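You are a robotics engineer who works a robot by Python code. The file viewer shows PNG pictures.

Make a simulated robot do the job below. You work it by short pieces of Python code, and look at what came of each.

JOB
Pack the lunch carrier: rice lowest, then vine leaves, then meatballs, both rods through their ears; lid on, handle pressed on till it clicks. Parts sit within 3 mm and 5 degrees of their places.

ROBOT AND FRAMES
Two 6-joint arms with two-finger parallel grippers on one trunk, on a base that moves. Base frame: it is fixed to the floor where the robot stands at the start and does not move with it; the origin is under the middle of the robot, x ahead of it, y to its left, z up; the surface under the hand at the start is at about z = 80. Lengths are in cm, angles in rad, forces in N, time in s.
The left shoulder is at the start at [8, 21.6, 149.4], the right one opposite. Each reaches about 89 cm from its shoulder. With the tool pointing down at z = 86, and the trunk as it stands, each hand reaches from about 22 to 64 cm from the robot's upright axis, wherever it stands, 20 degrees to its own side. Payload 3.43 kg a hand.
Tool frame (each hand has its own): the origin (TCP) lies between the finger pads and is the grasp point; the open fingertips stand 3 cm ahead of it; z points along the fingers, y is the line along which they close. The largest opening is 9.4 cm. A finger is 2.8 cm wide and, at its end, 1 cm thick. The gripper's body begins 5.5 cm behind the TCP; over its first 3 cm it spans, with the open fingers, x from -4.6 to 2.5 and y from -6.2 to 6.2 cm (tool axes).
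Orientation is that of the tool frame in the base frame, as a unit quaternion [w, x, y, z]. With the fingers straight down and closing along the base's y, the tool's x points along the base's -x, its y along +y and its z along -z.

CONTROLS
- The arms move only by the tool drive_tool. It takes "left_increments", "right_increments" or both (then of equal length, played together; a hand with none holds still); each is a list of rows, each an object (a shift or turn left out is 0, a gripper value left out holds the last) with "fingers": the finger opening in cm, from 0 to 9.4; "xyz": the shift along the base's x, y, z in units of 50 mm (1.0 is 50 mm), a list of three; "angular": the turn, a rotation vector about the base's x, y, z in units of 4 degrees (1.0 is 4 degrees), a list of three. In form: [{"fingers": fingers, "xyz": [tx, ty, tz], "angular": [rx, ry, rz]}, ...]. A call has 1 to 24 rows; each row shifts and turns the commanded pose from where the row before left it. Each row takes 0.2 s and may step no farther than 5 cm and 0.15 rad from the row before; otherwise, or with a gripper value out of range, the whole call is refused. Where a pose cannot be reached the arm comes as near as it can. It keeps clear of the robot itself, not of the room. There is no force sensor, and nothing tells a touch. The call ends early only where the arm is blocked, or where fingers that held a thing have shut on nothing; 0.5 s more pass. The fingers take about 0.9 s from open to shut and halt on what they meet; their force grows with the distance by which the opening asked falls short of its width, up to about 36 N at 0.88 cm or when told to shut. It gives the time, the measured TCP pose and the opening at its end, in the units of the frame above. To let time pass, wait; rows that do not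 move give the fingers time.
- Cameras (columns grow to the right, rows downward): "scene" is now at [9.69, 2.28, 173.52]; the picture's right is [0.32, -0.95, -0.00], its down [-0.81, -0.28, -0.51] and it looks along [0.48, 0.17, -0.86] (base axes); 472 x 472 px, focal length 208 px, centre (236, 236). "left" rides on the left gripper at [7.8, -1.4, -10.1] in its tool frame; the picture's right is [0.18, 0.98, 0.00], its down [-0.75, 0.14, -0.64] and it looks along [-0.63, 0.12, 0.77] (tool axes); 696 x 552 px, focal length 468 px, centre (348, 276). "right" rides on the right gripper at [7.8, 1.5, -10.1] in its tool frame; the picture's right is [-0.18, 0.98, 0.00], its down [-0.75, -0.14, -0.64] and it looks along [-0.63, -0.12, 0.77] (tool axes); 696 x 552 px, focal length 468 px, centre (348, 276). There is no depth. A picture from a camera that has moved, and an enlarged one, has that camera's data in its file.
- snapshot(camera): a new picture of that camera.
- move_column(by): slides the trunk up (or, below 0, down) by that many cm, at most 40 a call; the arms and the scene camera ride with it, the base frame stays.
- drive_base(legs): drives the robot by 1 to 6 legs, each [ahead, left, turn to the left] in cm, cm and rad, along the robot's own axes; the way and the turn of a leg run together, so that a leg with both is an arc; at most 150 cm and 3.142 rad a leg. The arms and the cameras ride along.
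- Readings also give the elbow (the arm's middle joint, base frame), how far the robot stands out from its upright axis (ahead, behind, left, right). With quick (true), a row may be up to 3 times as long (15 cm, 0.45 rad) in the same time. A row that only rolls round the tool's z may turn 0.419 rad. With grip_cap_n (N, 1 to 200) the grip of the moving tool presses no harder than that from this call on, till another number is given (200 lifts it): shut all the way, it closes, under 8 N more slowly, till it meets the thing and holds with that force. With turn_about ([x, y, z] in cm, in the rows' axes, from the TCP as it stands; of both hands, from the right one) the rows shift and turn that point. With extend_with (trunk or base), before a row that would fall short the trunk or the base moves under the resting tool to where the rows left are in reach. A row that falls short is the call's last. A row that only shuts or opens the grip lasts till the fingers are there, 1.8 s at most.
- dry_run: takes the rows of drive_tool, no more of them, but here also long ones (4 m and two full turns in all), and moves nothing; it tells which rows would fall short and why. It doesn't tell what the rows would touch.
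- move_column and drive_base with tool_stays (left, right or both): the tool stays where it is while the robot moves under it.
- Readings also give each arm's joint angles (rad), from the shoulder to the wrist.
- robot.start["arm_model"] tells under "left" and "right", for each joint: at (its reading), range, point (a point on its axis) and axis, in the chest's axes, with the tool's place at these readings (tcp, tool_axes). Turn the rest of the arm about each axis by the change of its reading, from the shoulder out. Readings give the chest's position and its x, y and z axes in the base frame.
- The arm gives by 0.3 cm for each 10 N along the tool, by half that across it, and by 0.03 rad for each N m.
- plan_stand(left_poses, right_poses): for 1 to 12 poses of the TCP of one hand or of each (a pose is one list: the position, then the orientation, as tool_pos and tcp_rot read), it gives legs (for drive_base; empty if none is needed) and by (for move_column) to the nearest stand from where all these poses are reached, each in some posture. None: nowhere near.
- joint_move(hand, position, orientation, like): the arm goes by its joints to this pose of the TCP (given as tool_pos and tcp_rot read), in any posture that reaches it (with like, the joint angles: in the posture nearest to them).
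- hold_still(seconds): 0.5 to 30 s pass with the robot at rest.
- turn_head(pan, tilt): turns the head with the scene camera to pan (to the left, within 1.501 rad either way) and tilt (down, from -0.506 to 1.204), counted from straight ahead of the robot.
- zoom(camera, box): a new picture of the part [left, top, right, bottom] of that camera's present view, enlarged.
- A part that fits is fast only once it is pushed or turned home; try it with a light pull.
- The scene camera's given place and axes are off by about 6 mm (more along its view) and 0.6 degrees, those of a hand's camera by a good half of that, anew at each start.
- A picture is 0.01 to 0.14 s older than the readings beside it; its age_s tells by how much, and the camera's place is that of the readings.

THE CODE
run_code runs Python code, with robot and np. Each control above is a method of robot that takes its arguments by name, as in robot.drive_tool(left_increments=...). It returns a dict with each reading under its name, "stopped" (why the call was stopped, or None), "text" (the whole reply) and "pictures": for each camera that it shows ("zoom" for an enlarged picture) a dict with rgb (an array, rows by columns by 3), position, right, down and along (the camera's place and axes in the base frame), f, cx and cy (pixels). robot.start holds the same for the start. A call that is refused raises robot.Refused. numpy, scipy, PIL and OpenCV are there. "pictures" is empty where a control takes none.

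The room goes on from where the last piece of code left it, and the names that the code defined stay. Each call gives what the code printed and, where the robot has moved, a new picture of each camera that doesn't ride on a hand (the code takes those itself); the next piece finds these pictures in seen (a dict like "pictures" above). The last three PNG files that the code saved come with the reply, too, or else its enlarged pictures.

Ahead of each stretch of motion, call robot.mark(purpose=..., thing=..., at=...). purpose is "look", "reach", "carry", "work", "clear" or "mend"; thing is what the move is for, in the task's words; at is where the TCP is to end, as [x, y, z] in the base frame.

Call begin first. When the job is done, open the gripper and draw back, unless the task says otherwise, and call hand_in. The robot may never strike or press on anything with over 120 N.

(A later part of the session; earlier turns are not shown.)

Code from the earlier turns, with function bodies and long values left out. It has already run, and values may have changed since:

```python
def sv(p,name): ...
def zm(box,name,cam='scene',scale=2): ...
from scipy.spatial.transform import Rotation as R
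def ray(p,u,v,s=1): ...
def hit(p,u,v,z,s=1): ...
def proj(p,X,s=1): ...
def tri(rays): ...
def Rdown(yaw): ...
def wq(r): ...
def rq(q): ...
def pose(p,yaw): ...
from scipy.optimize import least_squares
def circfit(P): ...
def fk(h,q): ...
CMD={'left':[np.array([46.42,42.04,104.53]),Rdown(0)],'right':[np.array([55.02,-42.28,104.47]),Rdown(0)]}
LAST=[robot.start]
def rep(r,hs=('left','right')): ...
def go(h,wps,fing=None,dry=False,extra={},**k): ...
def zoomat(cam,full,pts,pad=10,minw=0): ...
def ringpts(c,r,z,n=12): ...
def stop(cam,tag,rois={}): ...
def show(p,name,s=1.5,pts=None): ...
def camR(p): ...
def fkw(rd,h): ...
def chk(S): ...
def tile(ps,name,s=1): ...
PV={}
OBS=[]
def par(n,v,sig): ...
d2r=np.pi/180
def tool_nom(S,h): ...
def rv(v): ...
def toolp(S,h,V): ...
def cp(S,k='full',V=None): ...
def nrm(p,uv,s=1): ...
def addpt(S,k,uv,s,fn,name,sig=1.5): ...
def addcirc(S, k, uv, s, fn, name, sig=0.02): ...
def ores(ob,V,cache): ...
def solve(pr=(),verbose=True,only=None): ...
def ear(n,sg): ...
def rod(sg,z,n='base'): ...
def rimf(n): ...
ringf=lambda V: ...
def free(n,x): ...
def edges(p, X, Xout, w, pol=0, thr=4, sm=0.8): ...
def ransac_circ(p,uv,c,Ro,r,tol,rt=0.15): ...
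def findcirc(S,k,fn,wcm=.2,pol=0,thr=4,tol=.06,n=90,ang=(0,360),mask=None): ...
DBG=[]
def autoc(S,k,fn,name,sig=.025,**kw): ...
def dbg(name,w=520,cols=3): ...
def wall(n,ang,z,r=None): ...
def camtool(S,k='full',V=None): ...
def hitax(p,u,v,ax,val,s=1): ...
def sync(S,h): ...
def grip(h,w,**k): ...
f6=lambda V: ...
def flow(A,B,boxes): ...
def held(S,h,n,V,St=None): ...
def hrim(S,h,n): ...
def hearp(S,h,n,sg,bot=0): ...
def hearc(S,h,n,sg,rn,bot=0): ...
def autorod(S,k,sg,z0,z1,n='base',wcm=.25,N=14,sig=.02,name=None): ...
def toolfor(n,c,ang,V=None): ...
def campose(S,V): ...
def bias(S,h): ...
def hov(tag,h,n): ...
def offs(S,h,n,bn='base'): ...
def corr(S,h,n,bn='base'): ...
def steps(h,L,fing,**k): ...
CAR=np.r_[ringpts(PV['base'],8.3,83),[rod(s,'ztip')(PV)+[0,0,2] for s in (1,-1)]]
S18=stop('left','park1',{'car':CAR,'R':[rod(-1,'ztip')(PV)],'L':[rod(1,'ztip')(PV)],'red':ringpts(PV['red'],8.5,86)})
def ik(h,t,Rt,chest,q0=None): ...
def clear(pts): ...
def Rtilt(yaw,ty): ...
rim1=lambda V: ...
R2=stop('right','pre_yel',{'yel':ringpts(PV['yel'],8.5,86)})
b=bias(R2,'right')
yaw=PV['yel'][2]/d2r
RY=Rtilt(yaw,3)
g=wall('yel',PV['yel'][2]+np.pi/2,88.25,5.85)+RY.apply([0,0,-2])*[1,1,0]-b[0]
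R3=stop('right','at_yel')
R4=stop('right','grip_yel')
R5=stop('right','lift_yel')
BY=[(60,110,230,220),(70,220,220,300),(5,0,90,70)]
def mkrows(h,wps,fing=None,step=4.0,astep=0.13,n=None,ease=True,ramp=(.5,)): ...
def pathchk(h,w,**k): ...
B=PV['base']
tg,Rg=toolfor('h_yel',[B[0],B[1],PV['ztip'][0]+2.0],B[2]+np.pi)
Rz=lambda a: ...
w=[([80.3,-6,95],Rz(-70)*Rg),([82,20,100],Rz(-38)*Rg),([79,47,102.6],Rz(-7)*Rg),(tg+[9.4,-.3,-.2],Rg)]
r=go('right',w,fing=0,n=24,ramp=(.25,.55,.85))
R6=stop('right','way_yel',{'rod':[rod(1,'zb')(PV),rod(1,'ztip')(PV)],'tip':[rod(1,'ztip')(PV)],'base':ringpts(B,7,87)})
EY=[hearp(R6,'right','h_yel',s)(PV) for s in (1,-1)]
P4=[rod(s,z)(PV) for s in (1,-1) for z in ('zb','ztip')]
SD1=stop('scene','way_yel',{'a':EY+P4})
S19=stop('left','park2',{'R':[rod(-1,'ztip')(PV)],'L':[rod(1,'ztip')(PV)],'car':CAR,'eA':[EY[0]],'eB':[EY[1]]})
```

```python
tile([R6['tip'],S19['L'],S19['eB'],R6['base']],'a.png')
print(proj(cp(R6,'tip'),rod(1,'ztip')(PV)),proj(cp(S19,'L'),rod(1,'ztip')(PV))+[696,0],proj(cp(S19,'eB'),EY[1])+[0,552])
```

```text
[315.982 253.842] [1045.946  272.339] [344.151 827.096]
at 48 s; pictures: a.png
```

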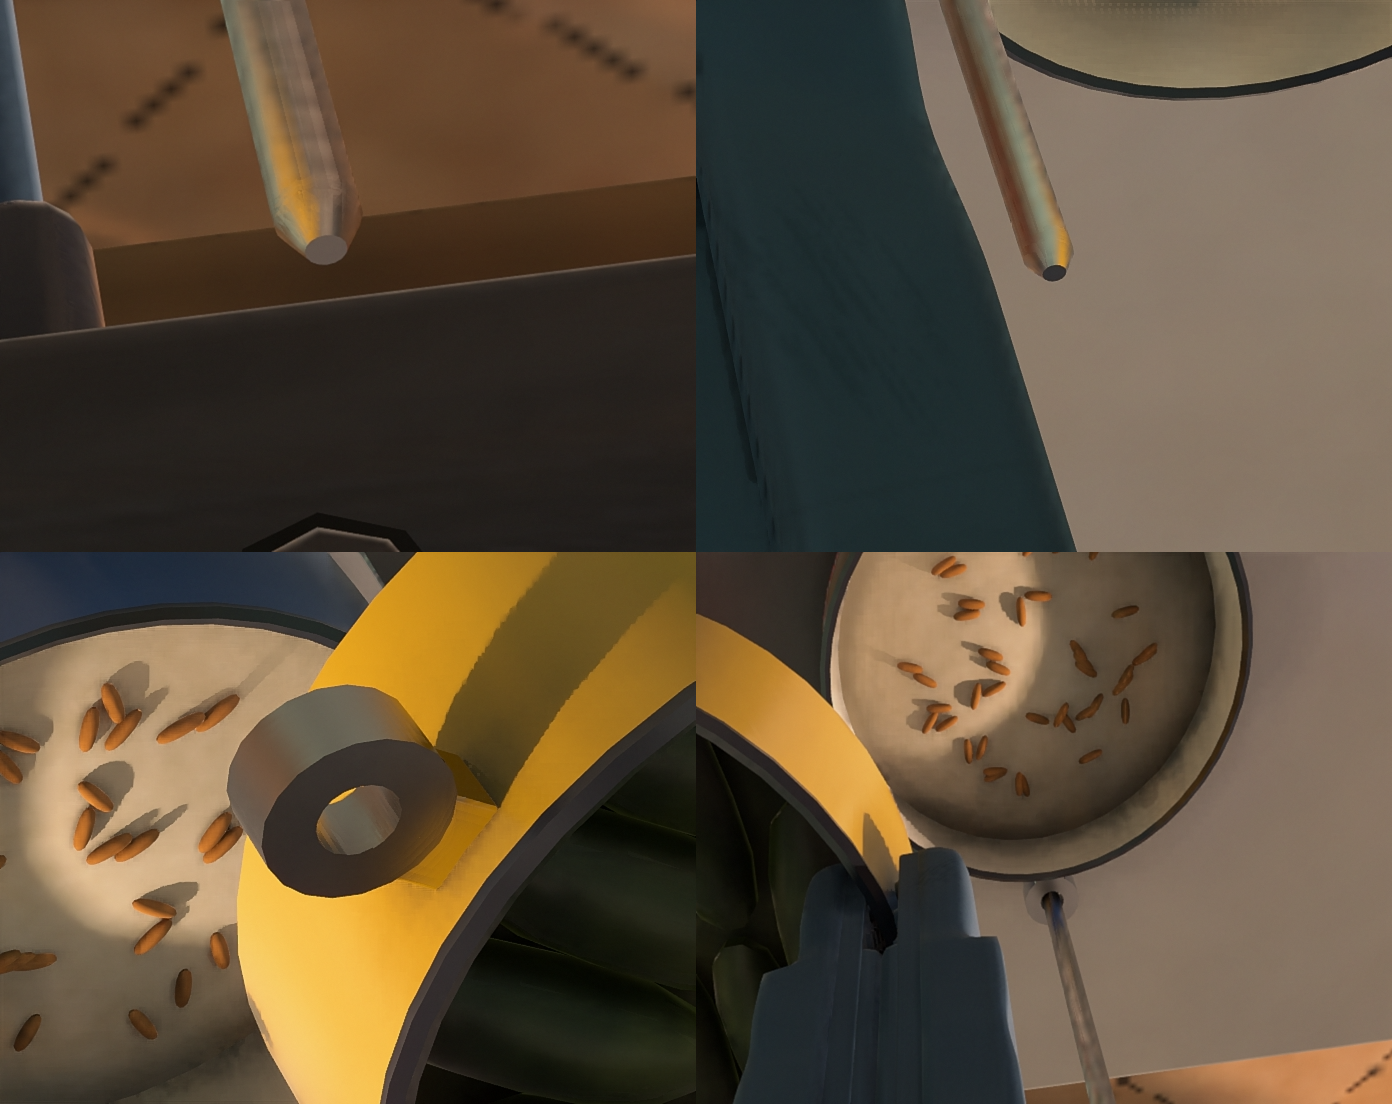

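```python
OBS[:]=[o for o in OBS if o['name']!='earb']
addpt(R6,'tip',(326,249.5),1,rod(1,'ztip'),'tipL',1.5); addpt(S19,'L',(1054.5-696,273),1,rod(1,'ztip'),'tipL',1.5); addpt(S19,'eB',(359,820-552),1,hearp(R6,'right','h_yel',-1),'earB',1.5)
addpt(R6,'full',(261,5),1.5,ear('red',-1),'red near',2.5)
addpt(SD1,'a',(230,394),2,rod(1,'ztip'),'tipL',1);addpt(SD1,'a',(812,197),2,ear('red',1),'red far',1)
autoc(R6,'base',rim1,'rim1',pol=-1); autoc(S19,'car',rim1,'rim1',pol=-1); autoc(SD1,'a',rim1,'rim1',pol=-1); autorod(R6,'rod',1,88,99)
autoc(R6,'full',hrim(R6,'right','h_yel'),'rim',pol=-1,wcm=.1,thr=4,tol=.03,sig=.015,n=100,ang=(-180,-60))
solve(['base','h_yel','m_right','zr1','ztip'],verbose=['way_yel','park2']); DBG.clear()
B=PV['base']; tg,Rg=toolfor('h_yel',[B[0],B[1],PV['ztip'][0]+2.0],B[2]+np.pi)
b=bias(R6,'right'); print(b[0],b[1].as_rotvec()/d2r); tc,Rc=tg-b[0],b[1].inv()*Rg
r=go('right',[(tc+[4,0,.15],Rc),(tc,Rc)],fing=0,step=2)
def hov3(tag,h):
    S=stop(h,tag); SC=stop('scene',tag,{'R':[rod(-1,'ztip')(PV)],'L':[rod(1,'ztip')(PV)]}); 
    SO=stop('left',tag,{'R':[rod(-1,'ztip')(PV)],'L':[rod(1,'ztip')(PV)],'car':CAR})
    return S,SC,SO
R7,SD2,S20=hov3('hov_yel','right'); SD2['same']=SD1
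print(flow(R6['full'],R7['full'],BY)); offs(R7,'right','h_yel')
EY=[hearp(R7,'right','h_yel',s)(PV) for s in (1,-1)]
show(SD2['L'],'a.png',2,pts=proj(cp(SD2,'L'),P4+EY)); show(S20['car'],'b.png',pts=proj(cp(S20,'car'),P4+EY)); tile([S20['L'],S20['R']],'c.png')
```

```text
way_yel rod1 [0.09 0.09 0.09 0.09 0.09 0.08 0.08 0.08 0.08 0.08 0.07 0.08 0.08 0.08] 60.0
it 2 chi2 626.781686690354 prior 52.020217338388036
base [72.323 57.041  1.528] +- [0.032 0.031 0.002]
h_yel [ 0.001 -5.768  1.35  -0.006 -0.041  0.006] +- [0.07  0.069 0.233 0.002 0.003 0.003]
m_right [ 0.145  0.098  0.091  0.    -0.001  0.005] +- [0.081 0.148 0.193 0.002 0.003 0.002]
zr1 [87.232] +- [0.236]
ztip [99.893] +- [0.233]
   right way_yel tipL [ 0.3 -0.1]
   left park2 tipL [-0.7  0.2]
   left park2 earB [-0.1  0.2]
   right way_yel red near [ 0.9 -0.5]
   scene way_yel tipL [-1.5  0.3]
   scene way_yel red far [ 0.6 -0.1]
   right way_yel rim1 n 47 rms 0.0046
   left park2 rim1 n 50 rms 0.0274
   scene way_yel rim1 n 78 rms 0.0232
   right way_yel rod1 n 14 rms 0.0003
   right way_yel rim n 12 rms 0.0671
[-0.147  0.062  0.011] [-0.203  0.027 -0.158]
t 49.9 stopped None base [22.89, 37.19, -0.001] chest [22.94, 37.45, 150.87]
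  right [66.75, 57.28, 103.27] d [0.049 0.034 0.072] drot [-0.434 -0.    -0.097] w 0.33 q [-0.867, 0.59, 0.0, 1.126, -0.033, -1.745, -0.67] el [46.13, 33.6, 122.73]
[[0.02, -0.09, 0.99], [-0.0, -0.01, 0.99], [0.44, -0.17, 0.55]]
rod -1 ear-tip [ 0.126 -0.02   0.583]
rod 1 ear-tip [ 0.099 -0.019  0.545]
tilt [-0.04  0.15]
at 50 s; pictures: scene, a.png, b.png, c.png
```

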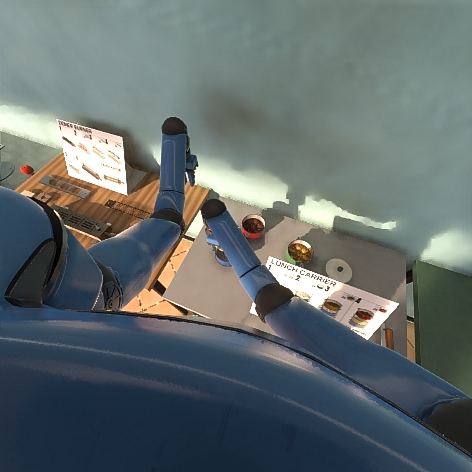

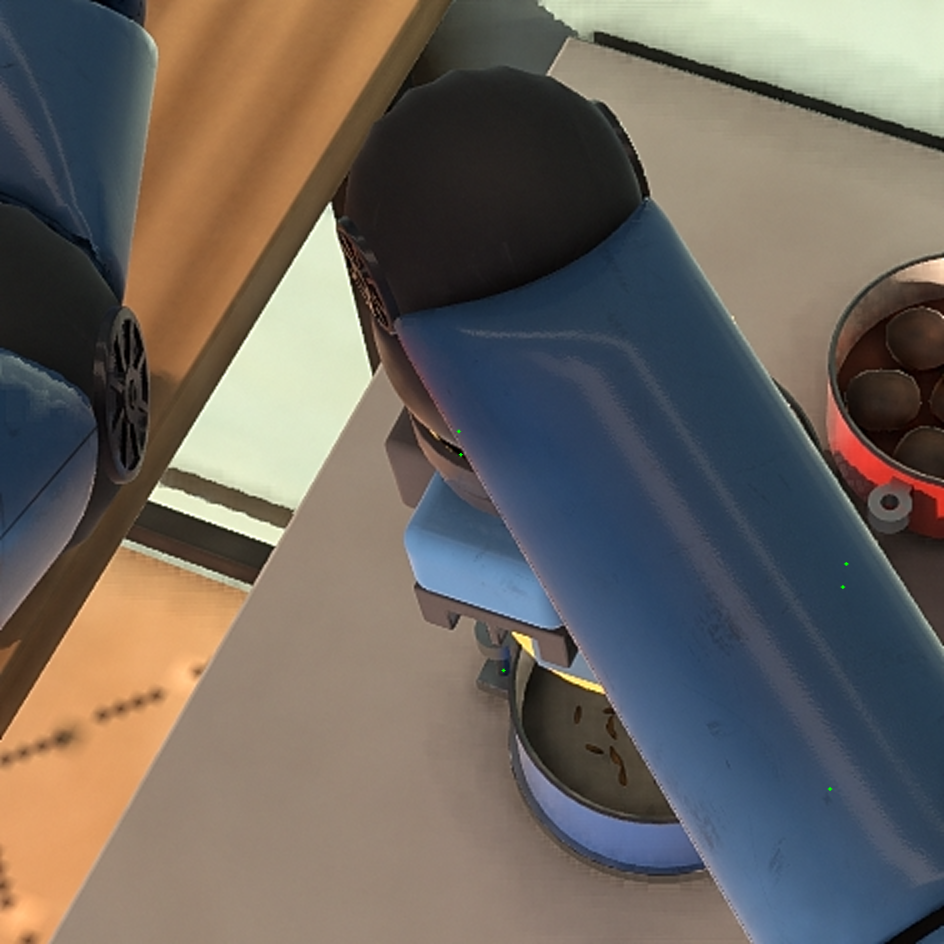

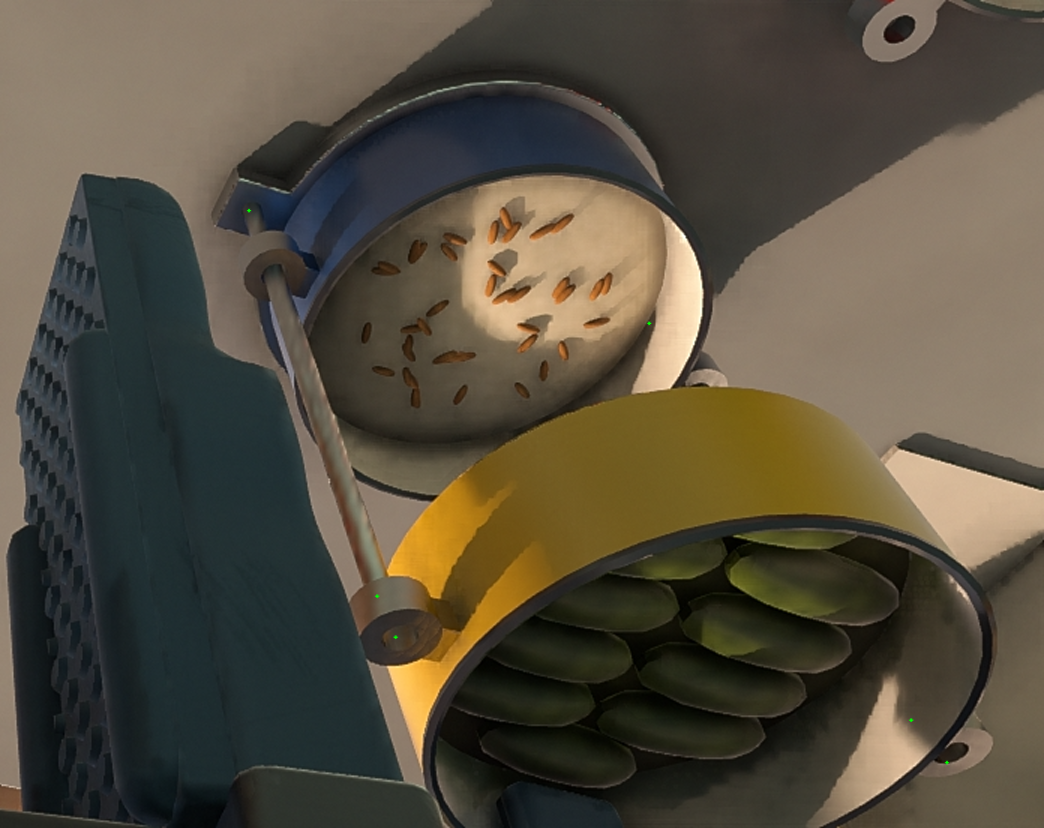

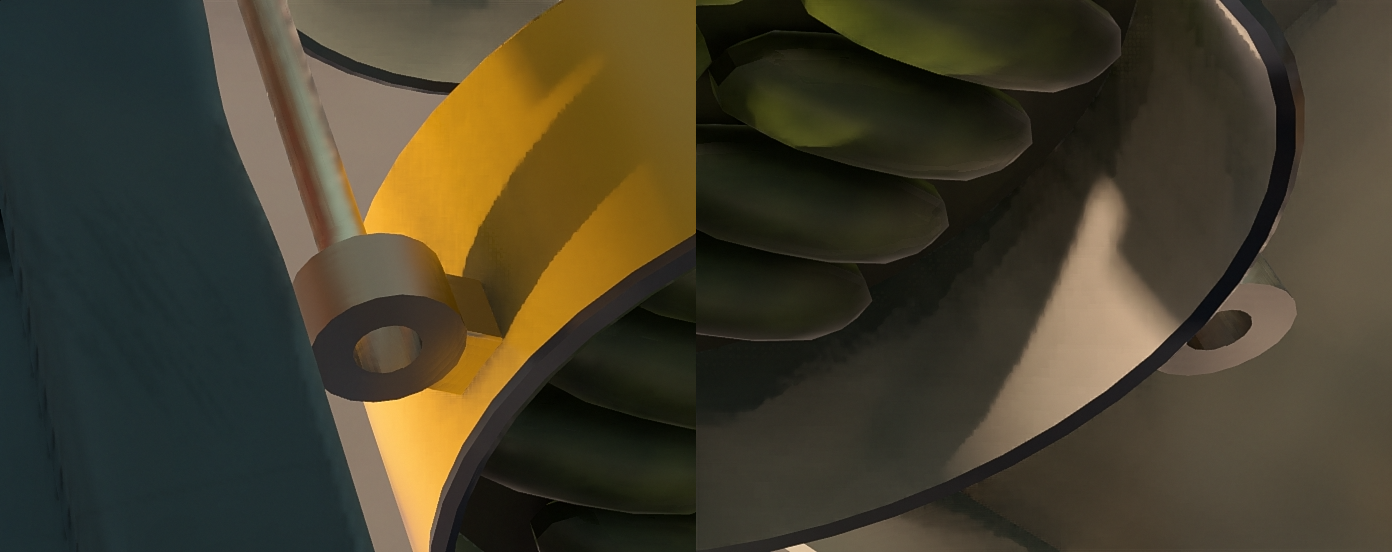

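```python
OBS[:]=[o for o in OBS if not(o['S'] is R6 and o['name']=='rim')]
addpt(S20,'L',(388,349),1,hearp(R7,'right','h_yel',-1),'earB',1.5); addpt(S20,'R',(1218-696,329),1,hearp(R7,'right','h_yel',1),'earA',1.5)
addpt(S20,'car',(899.5,30),1.5,ear('red',-1),'red near',1.5)
autoc(S20,'car',rim1,'rim1',pol=-1); autorod(S20,'car',1,93,98)
addpt(SD2,'L',(889,501),2,ear('red',-1),'red near',1)
solve(['base','h_yel'],verbose=['hov_yel']); DBG.clear(); offs(R7,'right','h_yel')
tile([S18['L'],S18['R']],'a.png'); print(proj(cp(S18,'L'),rod(1,'ztip')(PV)),proj(cp(S18,'R'),rod(-1,'ztip')(PV))+[696,0])
c_,Ro=held(R7,'right','h_yel',PV)
show(S20['car'],'b.png',pts=proj(cp(S20,'car'),np.r_[ringpts([0,0],PV['Rin'][0],0,50)@Ro.T+c_,ringpts(PV['rice3'],PV['Rin'][0],PV['zr1'][0],40)]))
```

```text
hov_yel rod1 [0.06 0.07 0.07 0.08 0.08 0.08 0.06 0.07 0.08 0.07 0.07 0.05 0.08 0.07] 61.0
it 2 chi2 424.815833168778 prior 56.21335384993435
base [72.331 57.039  1.527] +- [0.029 0.028 0.001]
h_yel [ 0.038 -5.833  1.37  -0.004 -0.053 -0.001] +- [0.056 0.055 0.233 0.003 0.002 0.002]
   left hov_yel earB [-0.4 -0.9]
   left hov_yel earA [0.3 0.8]
   left hov_yel red near [-0.3  0.3]
   left hov_yel rim1 n 54 rms 0.0305
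   left hov_yel rod1 n 14 rms 0.0005
   scene hov_yel red near [0.3 0.5]
rod -1 ear-tip [ 0.225 -0.073  0.395]
rod 1 ear-tip [ 0.081 -0.068  0.543]
tilt [-0.179 -0.585]
[356.334 276.249] [1205.607  276.276]
at 50 s; pictures: a.png, b.png
```

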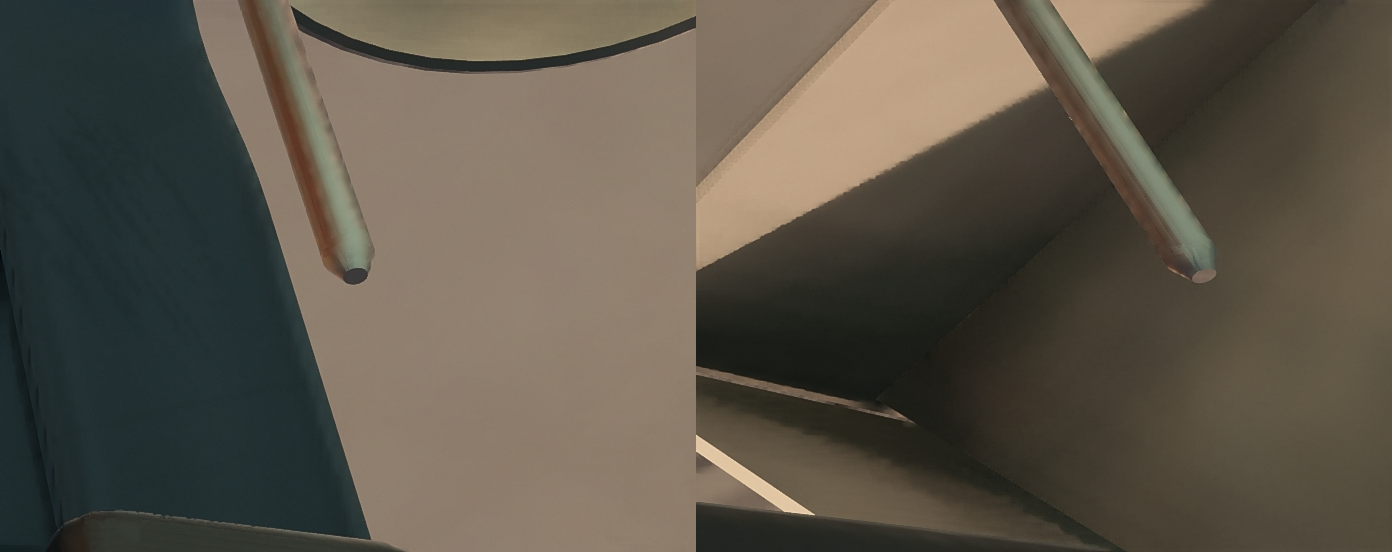

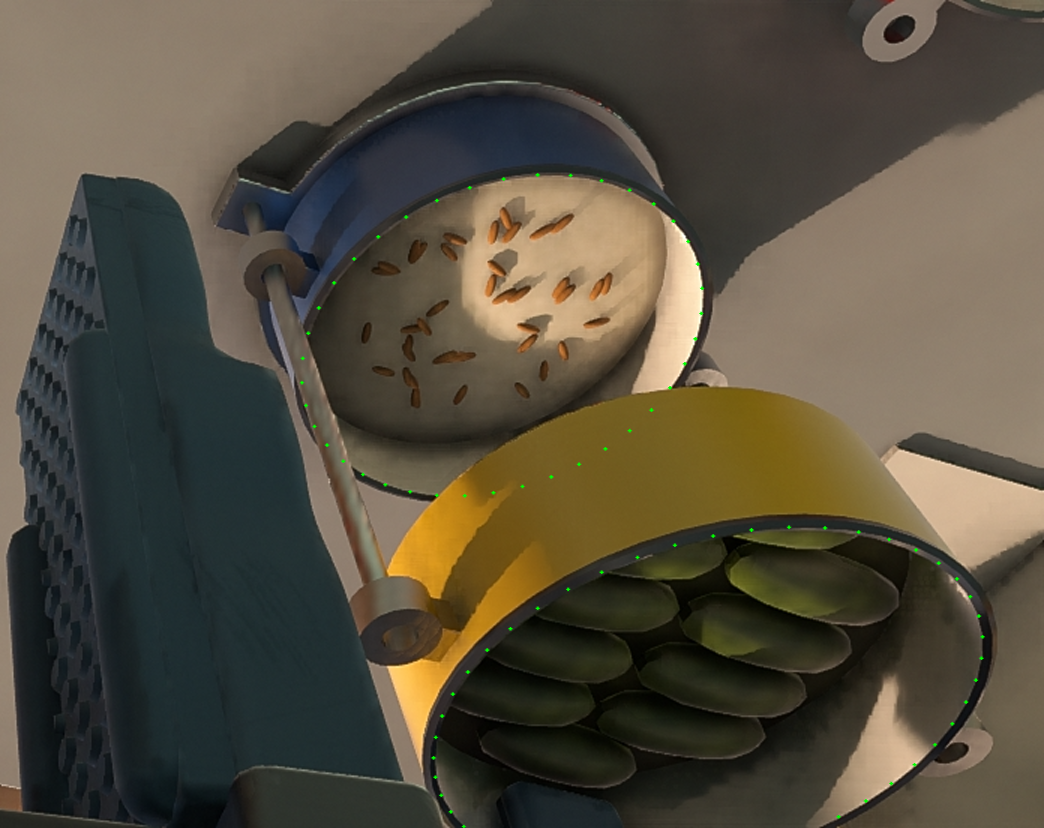

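```python
addpt(S18,'L',(355,276),1,rod(1,'ztip'),'tipL',1.5); addpt(S18,'R',(1204.5-696,276),1,rod(-1,'ztip'),'tipR',1.5)
B=PV['base']; tg,Rg=toolfor('h_yel',[B[0],B[1],PV['ztip'][0]+1.75],B[2]+np.pi)
b=bias(R7,'right'); print(b[0],b[1].as_rotvec()/d2r); tc,Rc=tg-b[0],b[1].inv()*Rg; print(tc-CMD['right'][0])
r=go('right',[(tc,Rc),(tc+[0,0,-.55],Rc)],fing=0,step=.25,astep=.008,ease=False)
R8,SD3,S21=hov3('hov_yel2','right'); SD3['same']=SD1
print(flow(R7['full'],R8['full'],BY)); offs(R8,'right','h_yel')
EY=[hearp(R8,'right','h_yel',s)(PV) for s in (1,-1)]
tile([S21['L'],S21['R']],'a.png')
def cpk(Sref,p):
    q=dict(p); r_=cp(Sref); q.update({k:r_[k] for k in ('position','right','down','along')}); return q
for k,s,e,off in (('L',1,EY[1],0),('R',-1,EY[0],696)):
    T=rod(s,'ztip')(PV); T[2]=e[2]; print(k,'ideal',proj(cpk(S20,S21[k]),T)+[off,0],'pred',proj(cpk(S20,S21[k]),e)+[off,0])
R8['ear']=zm([0,0,126,100],'b.png','right',1)
```

```text
[-0.058  0.003  0.04 ] [-0.291 -0.014 -0.031]
[-0.141  0.158 -0.187]
t 51.4 stopped None base [22.89, 37.19, -0.001] chest [22.93, 37.44, 150.87]
  right [66.68, 57.42, 102.29] d [ 0.12   0.017 -0.17 ] drot [-0.25   0.058 -0.016] w 0.33 q [-0.871, 0.6, 0.0, 1.084, -0.035, -1.721, -0.653] el [46.03, 33.93, 122.89]
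[[-0.02, 0.08, 0.99], [-0.06, 0.05, 0.99], [0.04, -0.0, 0.55]]
rod -1 ear-tip [ 0.098  0.065 -0.395]
rod 1 ear-tip [ 0.123  0.064 -0.368]
tilt [-0.011 -0.106]
L ideal [359.526 295.269] pred [359.291 287.155]
R ideal [1168.97   286.053] pred [1169.821  280.358]
at 51 s; pictures: scene, a.png, b.png
```

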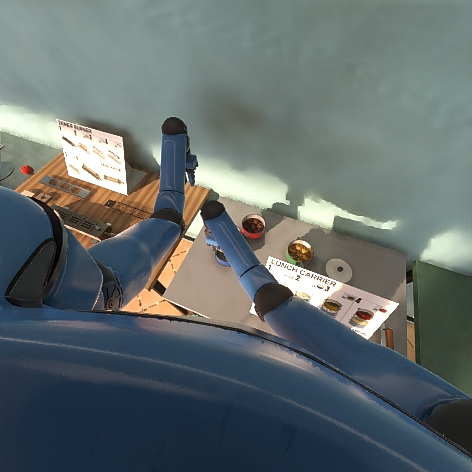

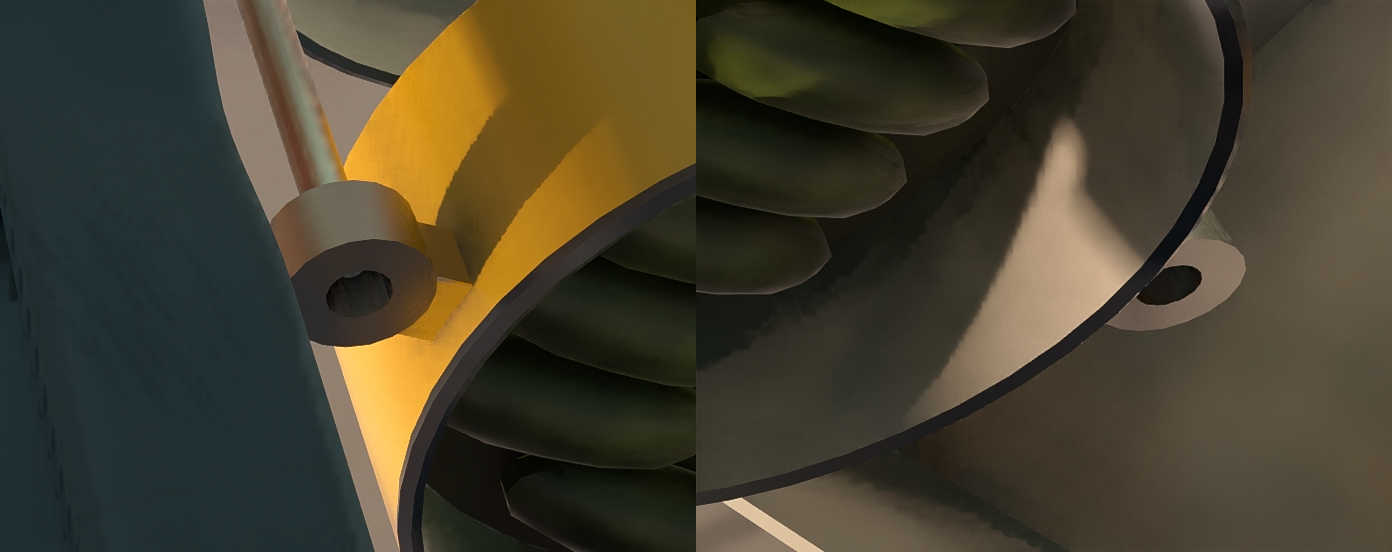

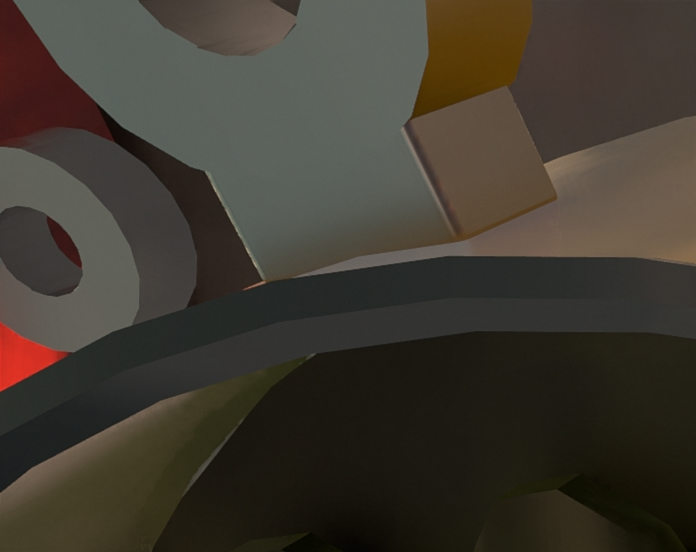

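```python
addpt(S21,'L',(359,294),1,hearp(R8,'right','h_yel',-1),'earB',1.5); addpt(S21,'R',(1169-696,285),1,hearp(R8,'right','h_yel',1),'earA',1.5)
S21['tn_left']=tool_nom(S20,'left'); S21['tag']=S20['tag']
solve([],verbose=False); offs(R8,'right','h_yel')
c_,Ro=held(R7,'right','h_yel',PV); p=cp(S20,'car')
hs=[c_[2]-least_squares(lambda z:np.linalg.norm(hit(p,*a,z[0],1.5)[:2]-c_[:2])-PV['Rin'][0]-.18,[97]).x[0] for a in [(700,387),(560,415),(450,488),(620,397)]]; print(hs)
zr=held(R8,'right','h_yel',PV)[0][2]; pitch=4.4; D=zr-(PV['zr1'][0]+pitch)-.12; print(zr,D)
a=np.array([.5,1,1.4,1.5,1.5,1.3,1,.65,.35,.15]); a*=D/a.sum()
assert abs(np.mean(hs)-4.4)<.2
r=steps('right',[[0,0,-x] for x in a],0)
R9,SD4,S22=hov3('down_yel','right'); SD4['same']=SD1; S22['tn_left']=tool_nom(S20,'left'); S22['tag']=S20['tag']
print(flow(R7['full'],R9['full'],BY)); offs(R9,'right','h_yel'); print(held(R9,'right','h_yel',PV)[0])
show(S22['car'],'a.png'); show(R9['full'],'b.png')
```

```text
it 1 chi2 426.6580031304047 prior 57.83213452953663
rod -1 ear-tip [ 0.042  0.052 -0.359]
rod 1 ear-tip [ 0.063  0.051 -0.324]
tilt [-0.018 -0.139]
[np.float64(4.366793501615604), np.float64(4.444983833448575), np.float64(4.30099247288949), np.float64(4.402528179626927)]
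101.09852524462126 9.266209746987121
t 53.8 stopped None base [22.89, 37.19, -0.001] chest [22.96, 37.46, 150.87]
  right [66.6, 57.38, 93.19] d [ 0.04  -0.023 -0.004] drot [-0.25   0.058 -0.016] w 0.33 q [-0.873, 0.667, 0.0, 0.67, -0.035, -1.374, -0.642] el [47.2, 35.13, 124.4]
[[0.0, 0.06, 0.99], [0.06, -0.05, 0.99], [-0.34, 0.2, 0.59]]
rod -1 ear-tip [-0.021  0.041 -9.584]
rod 1 ear-tip [-0.03   0.041 -9.551]
tilt [-0.003 -0.132]
[72.302 57.079 91.872]
at 54 s; pictures: scene, a.png, b.png
```

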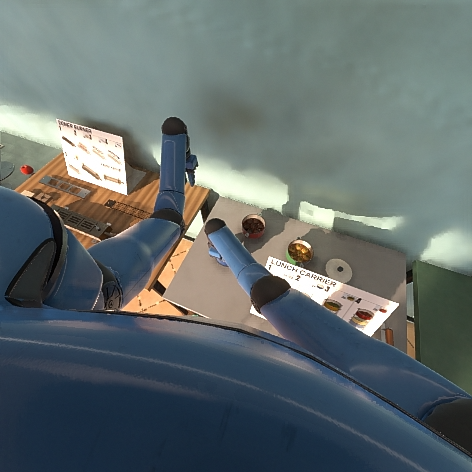

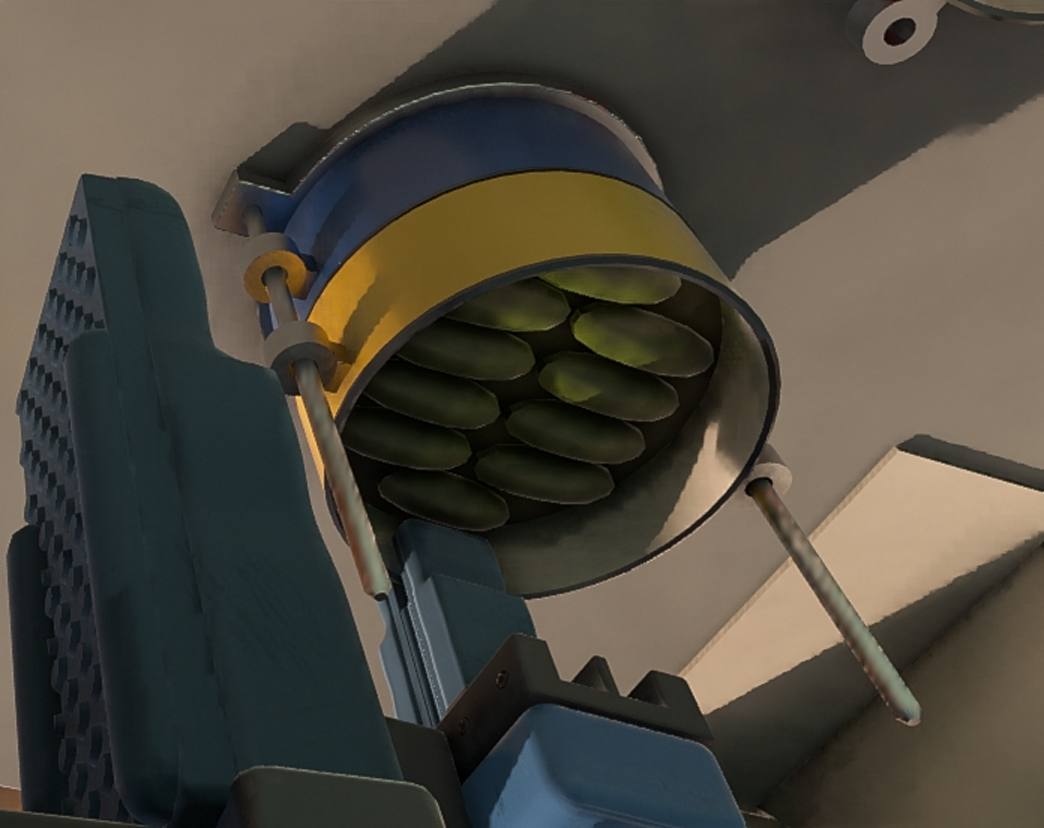

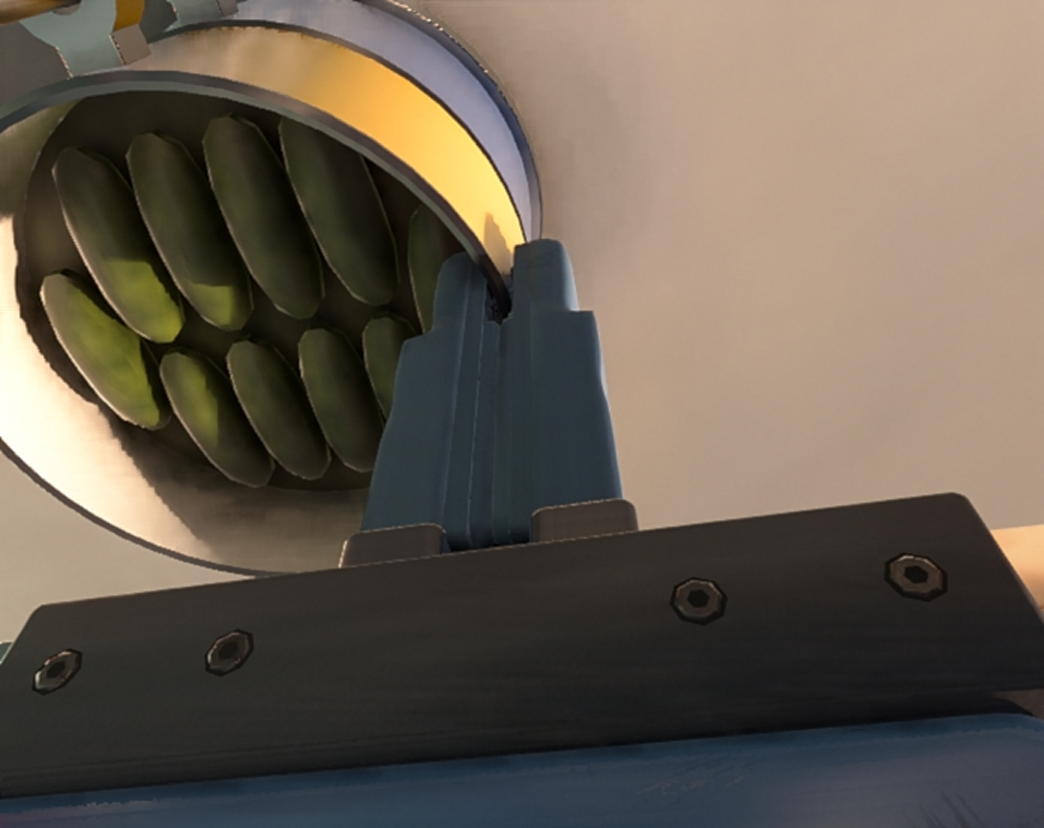

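```python
r=steps('right',[[0,0,-.27]],0)
R10=stop('right','seat_yel'); print(flow(R9['full'],R10['full'],BY))
PK=np.array([88,7,114.]); 
robot.mark(purpose='clear',thing='vine leaves tin',at=list(PK))
r=grip('right',2.4)
R11=stop('right','rel_yel'); print(flow(R9['full'],R11['full'],BY))
c=CMD['right']; ch=np.array(r['chest position'])
w=[(c[0]+[0,0,4.5],c[1]),([67,56.5,105.5],Rdown(86)),([79,40,111],Rdown(66)),(PK,Rdown(33))]
pathchk('right',w,step=4); go('right',w,fing=2.4,dry=True,step=4)
q,e,pts=ik('right',PK-[0,0,12],Rdown(33),ch-[0,0,12]); print('right parked low',q,e,clear(pts),pts[3])
ang=PV['red'][2]+(90-8)*d2r; gr=wall('red',ang,88.2,5.83); yr=ang/d2r+90; print(gr,yr)
for dz,z in ((0,104),(12,92),(12,88.2),(0,100.2)):
    q,e,pts=ik('left',np.r_[gr[:2],z],Rdown(yr),ch-[0,0,dz]); print(q,round(e,3),clear(pts))
tile([R10['full'],R11['full']],'a.png')
```

```text
t 54.1 stopped None base [22.89, 37.2, -0.001] chest [23.0, 37.32, 150.81]
  right [66.61, 57.41, 93.16] d [0.05  0.007 0.236] drot [-0.336 -0.188 -0.172] w 0.33 q [-0.873, 0.674, 0.0, 0.654, -0.038, -1.368, -0.639] el [47.27, 35.51, 124.66]
[[-0.06, 0.09, 1.0], [-0.08, 0.09, 0.99], [-0.05, -0.03, 0.99]]
t 54.9 stopped None base [22.89, 37.2, -0.001] chest [22.96, 37.3, 150.8]
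  right [66.38, 57.5, 92.96] d [-0.18   0.097  0.036] drot [ 0.154 -0.036 -0.175] w 2.33 q [-0.869, 0.668, 0.0, 0.658, -0.03, -1.363, -0.644] el [47.51, 35.61, 124.55]
[[-4.18, 2.33, 0.92], [-3.27, 2.16, 0.94], [-6.75, 2.6, 0.88]]
19 [14.47, 14.76, 15.6, 16.5, 16.95, 16.68, 16.02, 15.46, 14.93, 14.5, 14.16, 13.89, 13.69, 13.56, 13.51, 13.56, 13.72, 13.99, 14.38, 14.63]
19 every row is in reach
right parked low [ 0.157  0.725  0.     1.227 -0.    -1.952 -0.729] 3.2903984706634525e-14 (np.float64(3.51), np.float64(28.5)) [ 57.504  11.7   114.138]
[92.438 55.371 88.2  ] 161.4893264501493
[-0.062  0.882  0.     0.611 -0.    -1.493  2.875] 0.0 (np.float64(25.72), np.float64(25.0))
[-0.062  0.882  0.     0.611 -0.    -1.493  2.875] 0.0 (np.float64(19.5), np.float64(26.0))
[-0.062  1.013  0.     0.22  -0.    -1.229  2.875] 0.23 (np.float64(20.56), np.float64(25.0))
[-0.062  1.013  0.     0.22  -0.    -1.229  2.875] 0.23 (np.float64(27.35), np.float64(21.0))
at 55 s; pictures: scene, a.png
```

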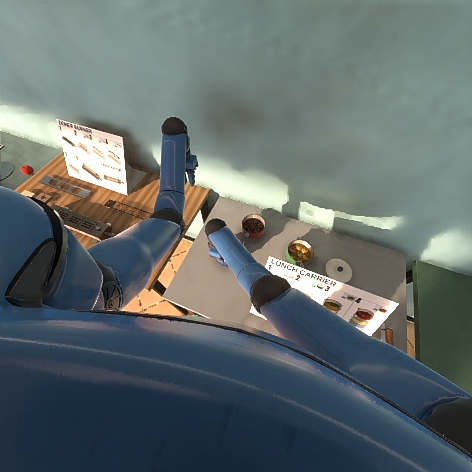

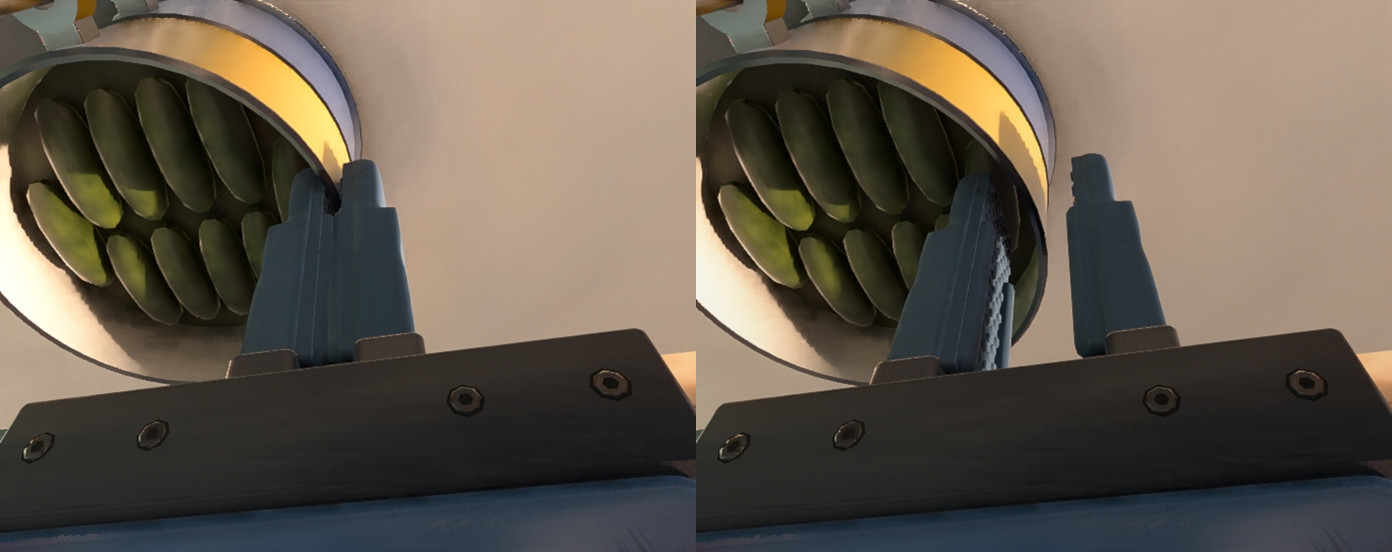

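```python
PK=np.array([94.5,5,112.])
q,e,pts=ik('right',PK-[0,0,14],Rdown(30),ch-[0,0,14]); print('right parked low',q,e,clear(pts),pts[3])
assert clear(pts)[0]>8
robot.mark(purpose='clear',thing='vine leaves tin',at=list(PK))
w=[(c[0]+[0,0,4.5],c[1]),([67,56.5,105.5],Rdown(86)),([81,40,110],Rdown(66)),(PK,Rdown(30))]
r=go('right',w,fing=4,step=4)
SD5=stop('scene','two',{'car':CAR}); SD5['same']=SD1
robot.mark(purpose='reach',thing='meatballs tin',at=list(map(float,gr)))
r=go('left',[(np.r_[gr[:2],106.3],Rdown(yr))],fing=2.4,step=4)
S23=stop('left','way_red',{'red':ringpts(PV['red'],8.5,86),'car':CAR})
show(SD5['car'],'a.png',2,pts=proj(cp(SD5,'car'),P4))
show(S23['full'],'b.png',pts=proj(cp(S23),np.r_[ringpts(PV['red'],PV['Rin'][0],PV['zrim'][0],40),[ear('red',1)(PV),ear('red',-1)(PV)]]))
```

```text
right parked low [ 0.173  0.998  0.     0.632 -0.    -1.631 -0.692] 1.5784233087094664e-12 (np.float64(7.85), np.float64(32.0)) [ 63.033  10.345 120.3  ]
Traceback (most recent call last):
  File "code41", line 4, in <module>
    assert clear(pts)[0]>8
           ^^^^^^^^^^^^^^^
AssertionError
at 55 s; pictures: none, as the robot has not moved
```

```python
PK=np.array([94.7,5,114.])
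q,e,pts=ik('right',PK-[0,0,14],Rdown(30),ch-[0,0,14]); print('right parked low',q,e,clear(pts),pts[3])
assert clear(pts)[0]>8
robot.mark(purpose='clear',thing='vine leaves tin',at=list(PK))
w=[(c[0]+[0,0,4.5],c[1]),([67,56.5,105.5],Rdown(86)),([81,40,110],Rdown(66)),(PK,Rdown(30))]
r=go('right',w,fing=4,step=4)
SD5=stop('scene','two',{'car':CAR}); SD5['same']=SD1
robot.mark(purpose='reach',thing='meatballs tin',at=list(map(float,gr)))
r=go('left',[(np.r_[gr[:2],106.3],Rdown(yr))],fing=2.4,step=4)
S23=stop('left','way_red',{'red':ringpts(PV['red'],8.5,86),'car':CAR})
show(SD5['car'],'a.png',2,pts=proj(cp(SD5,'car'),P4))
show(S23['full'],'b.png',pts=proj(cp(S23),np.r_[ringpts(PV['red'],PV['Rin'][0],PV['zrim'][0],40),[ear('red',1)(PV),ear('red',-1)(PV)]]))
```

```text
right parked low [ 0.172  1.007  0.     0.677 -0.    -1.684 -0.691] 7.703207761458343e-14 (np.float64(8.08), np.float64(33.0)) [ 63.18   10.337 120.592]
t 59.4 stopped None base [22.89, 37.19, -0.001] chest [23.03, 37.27, 150.8]
  right [94.47, 5.12, 114.14] d [-0.23  0.12  0.14] drot [-0.03   0.111  0.128] w 4.05 q [0.173, 1.0, 0.0, 0.696, 0.002, -1.7, -0.695] el [63.09, 10.6, 134.26]
t 61.6 stopped None base [22.89, 37.2, -0.001] chest [23.0, 37.32, 150.8]
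  left [92.31, 55.4, 105.96] d [-0.128  0.029 -0.34 ] drot [-0.    -0.    -0.018] w 2.43 q [-0.065, 0.855, 0.0, 0.733, -0.002, -1.585, 2.88] el [60.38, 57.6, 129.68]
at 62 s; pictures: scene, a.png, b.png
```

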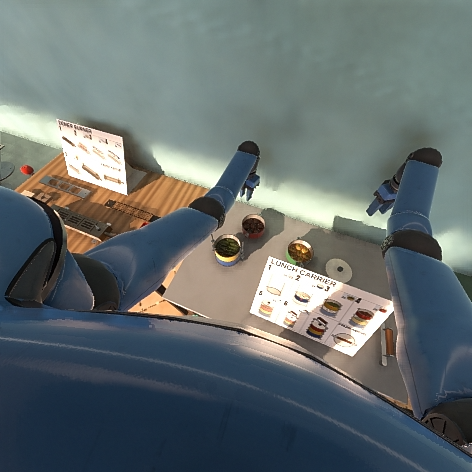

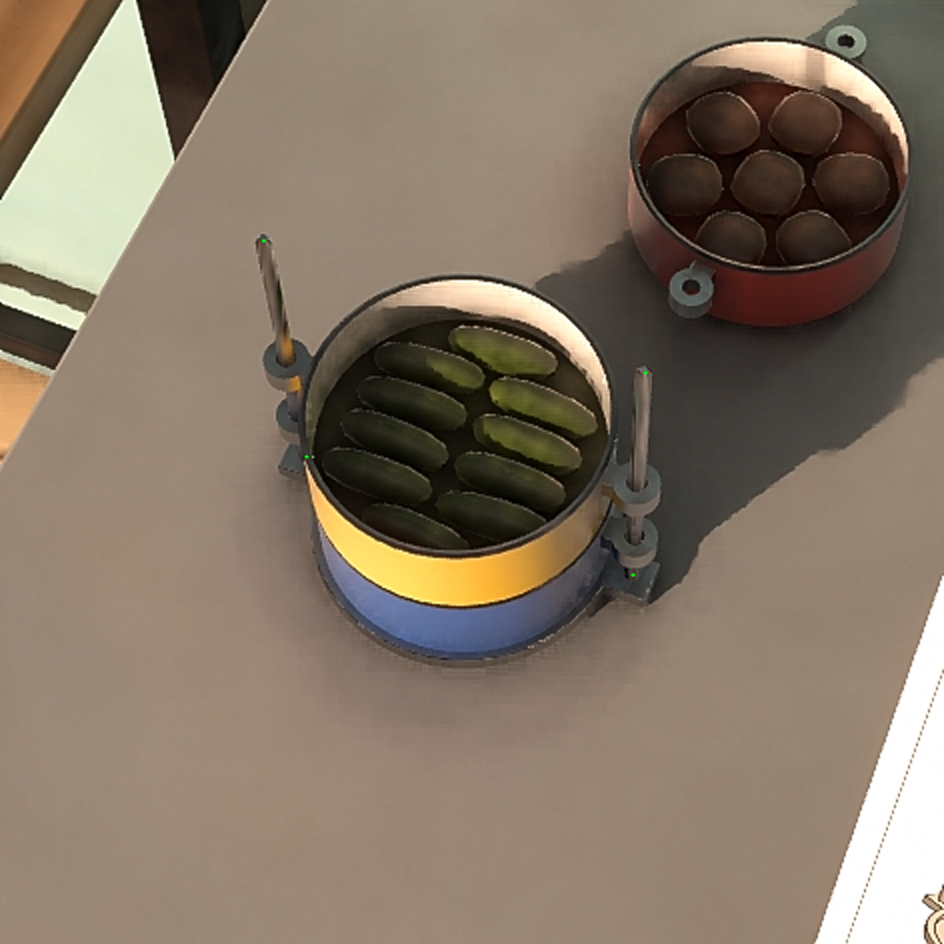

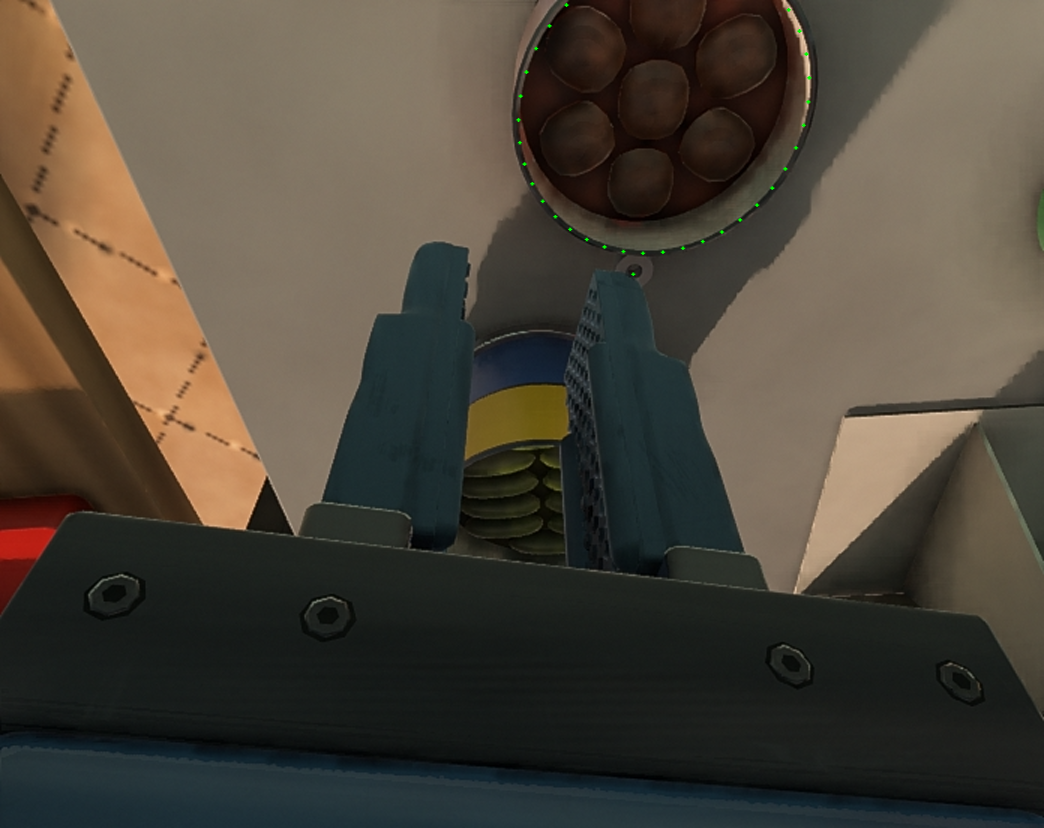

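```python
addpt(S23,'full',(634.5,271),1.5,ear('red',-1),'red near',1); autoc(S23,'red',rimf('red'),'rim',pol=-1,ang=(100,300),n=60)
print('meatball centre',tri([ray(cp(S23),653,99,1.5),ray(cp(SD5,'car'),767,181,2)]))
r=robot.move_column(by=-14)
for h in CMD: CMD[h][0]=CMD[h][0]+[0,0,-14]
rep(r)
S24=stop('left','pre_red'); autoc(S24,'full',rimf('red'),'rim',pol=-1,wcm=.3,ang=(100,300),n=60,thr=2,sig=.02)
solve(['red'],verbose=['pre_red','way_red']); DBG.clear()
b=bias(S24,'left'); print(b[0],b[1].as_rotvec()/d2r)
show(S24['full'],'a.png',pts=proj(cp(S24),np.r_[ringpts(PV['red'],PV['Rin'][0],PV['zrim'][0],40),[ear('red',1)(PV),ear('red',-1)(PV)]]))
```

```text
meatball centre (array([90.759, 49.923, 84.479]), [0.102, 0.102])
t 63.8 stopped None base [22.89, 37.19, -0.001] chest [23.02, 37.43, 136.89]
  left [92.27, 55.37, 92.13] d [-0.168 -0.001 -0.17 ] drot [-0.    -0.    -0.018] w 2.43 q [-0.065, 0.852, 0.0, 0.738, -0.002, -1.588, 2.88] el [60.54, 57.19, 115.61]
  right [94.39, 4.99, 100.11] d [-0.31 -0.01  0.11] drot [-0.03   0.111  0.128] w 4.05 q [0.175, 0.997, 0.0, 0.7, 0.0, -1.698, -0.696] el [62.93, 10.25, 120.3]
it 1 chi2 434.0968473160731 prior 62.19351312944021
red [90.616 49.86  -0.183] +- [0.038 0.033 0.002]
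   left way_red red near [-0.3  0.4]
   left way_red rim n 60 rms 0.0044
   left pre_red rim n 45 rms 0.0063
[-0.152 -0.075 -0.116] [ 0.077 -0.06   0.054]
at 64 s; pictures: scene, a.png
```

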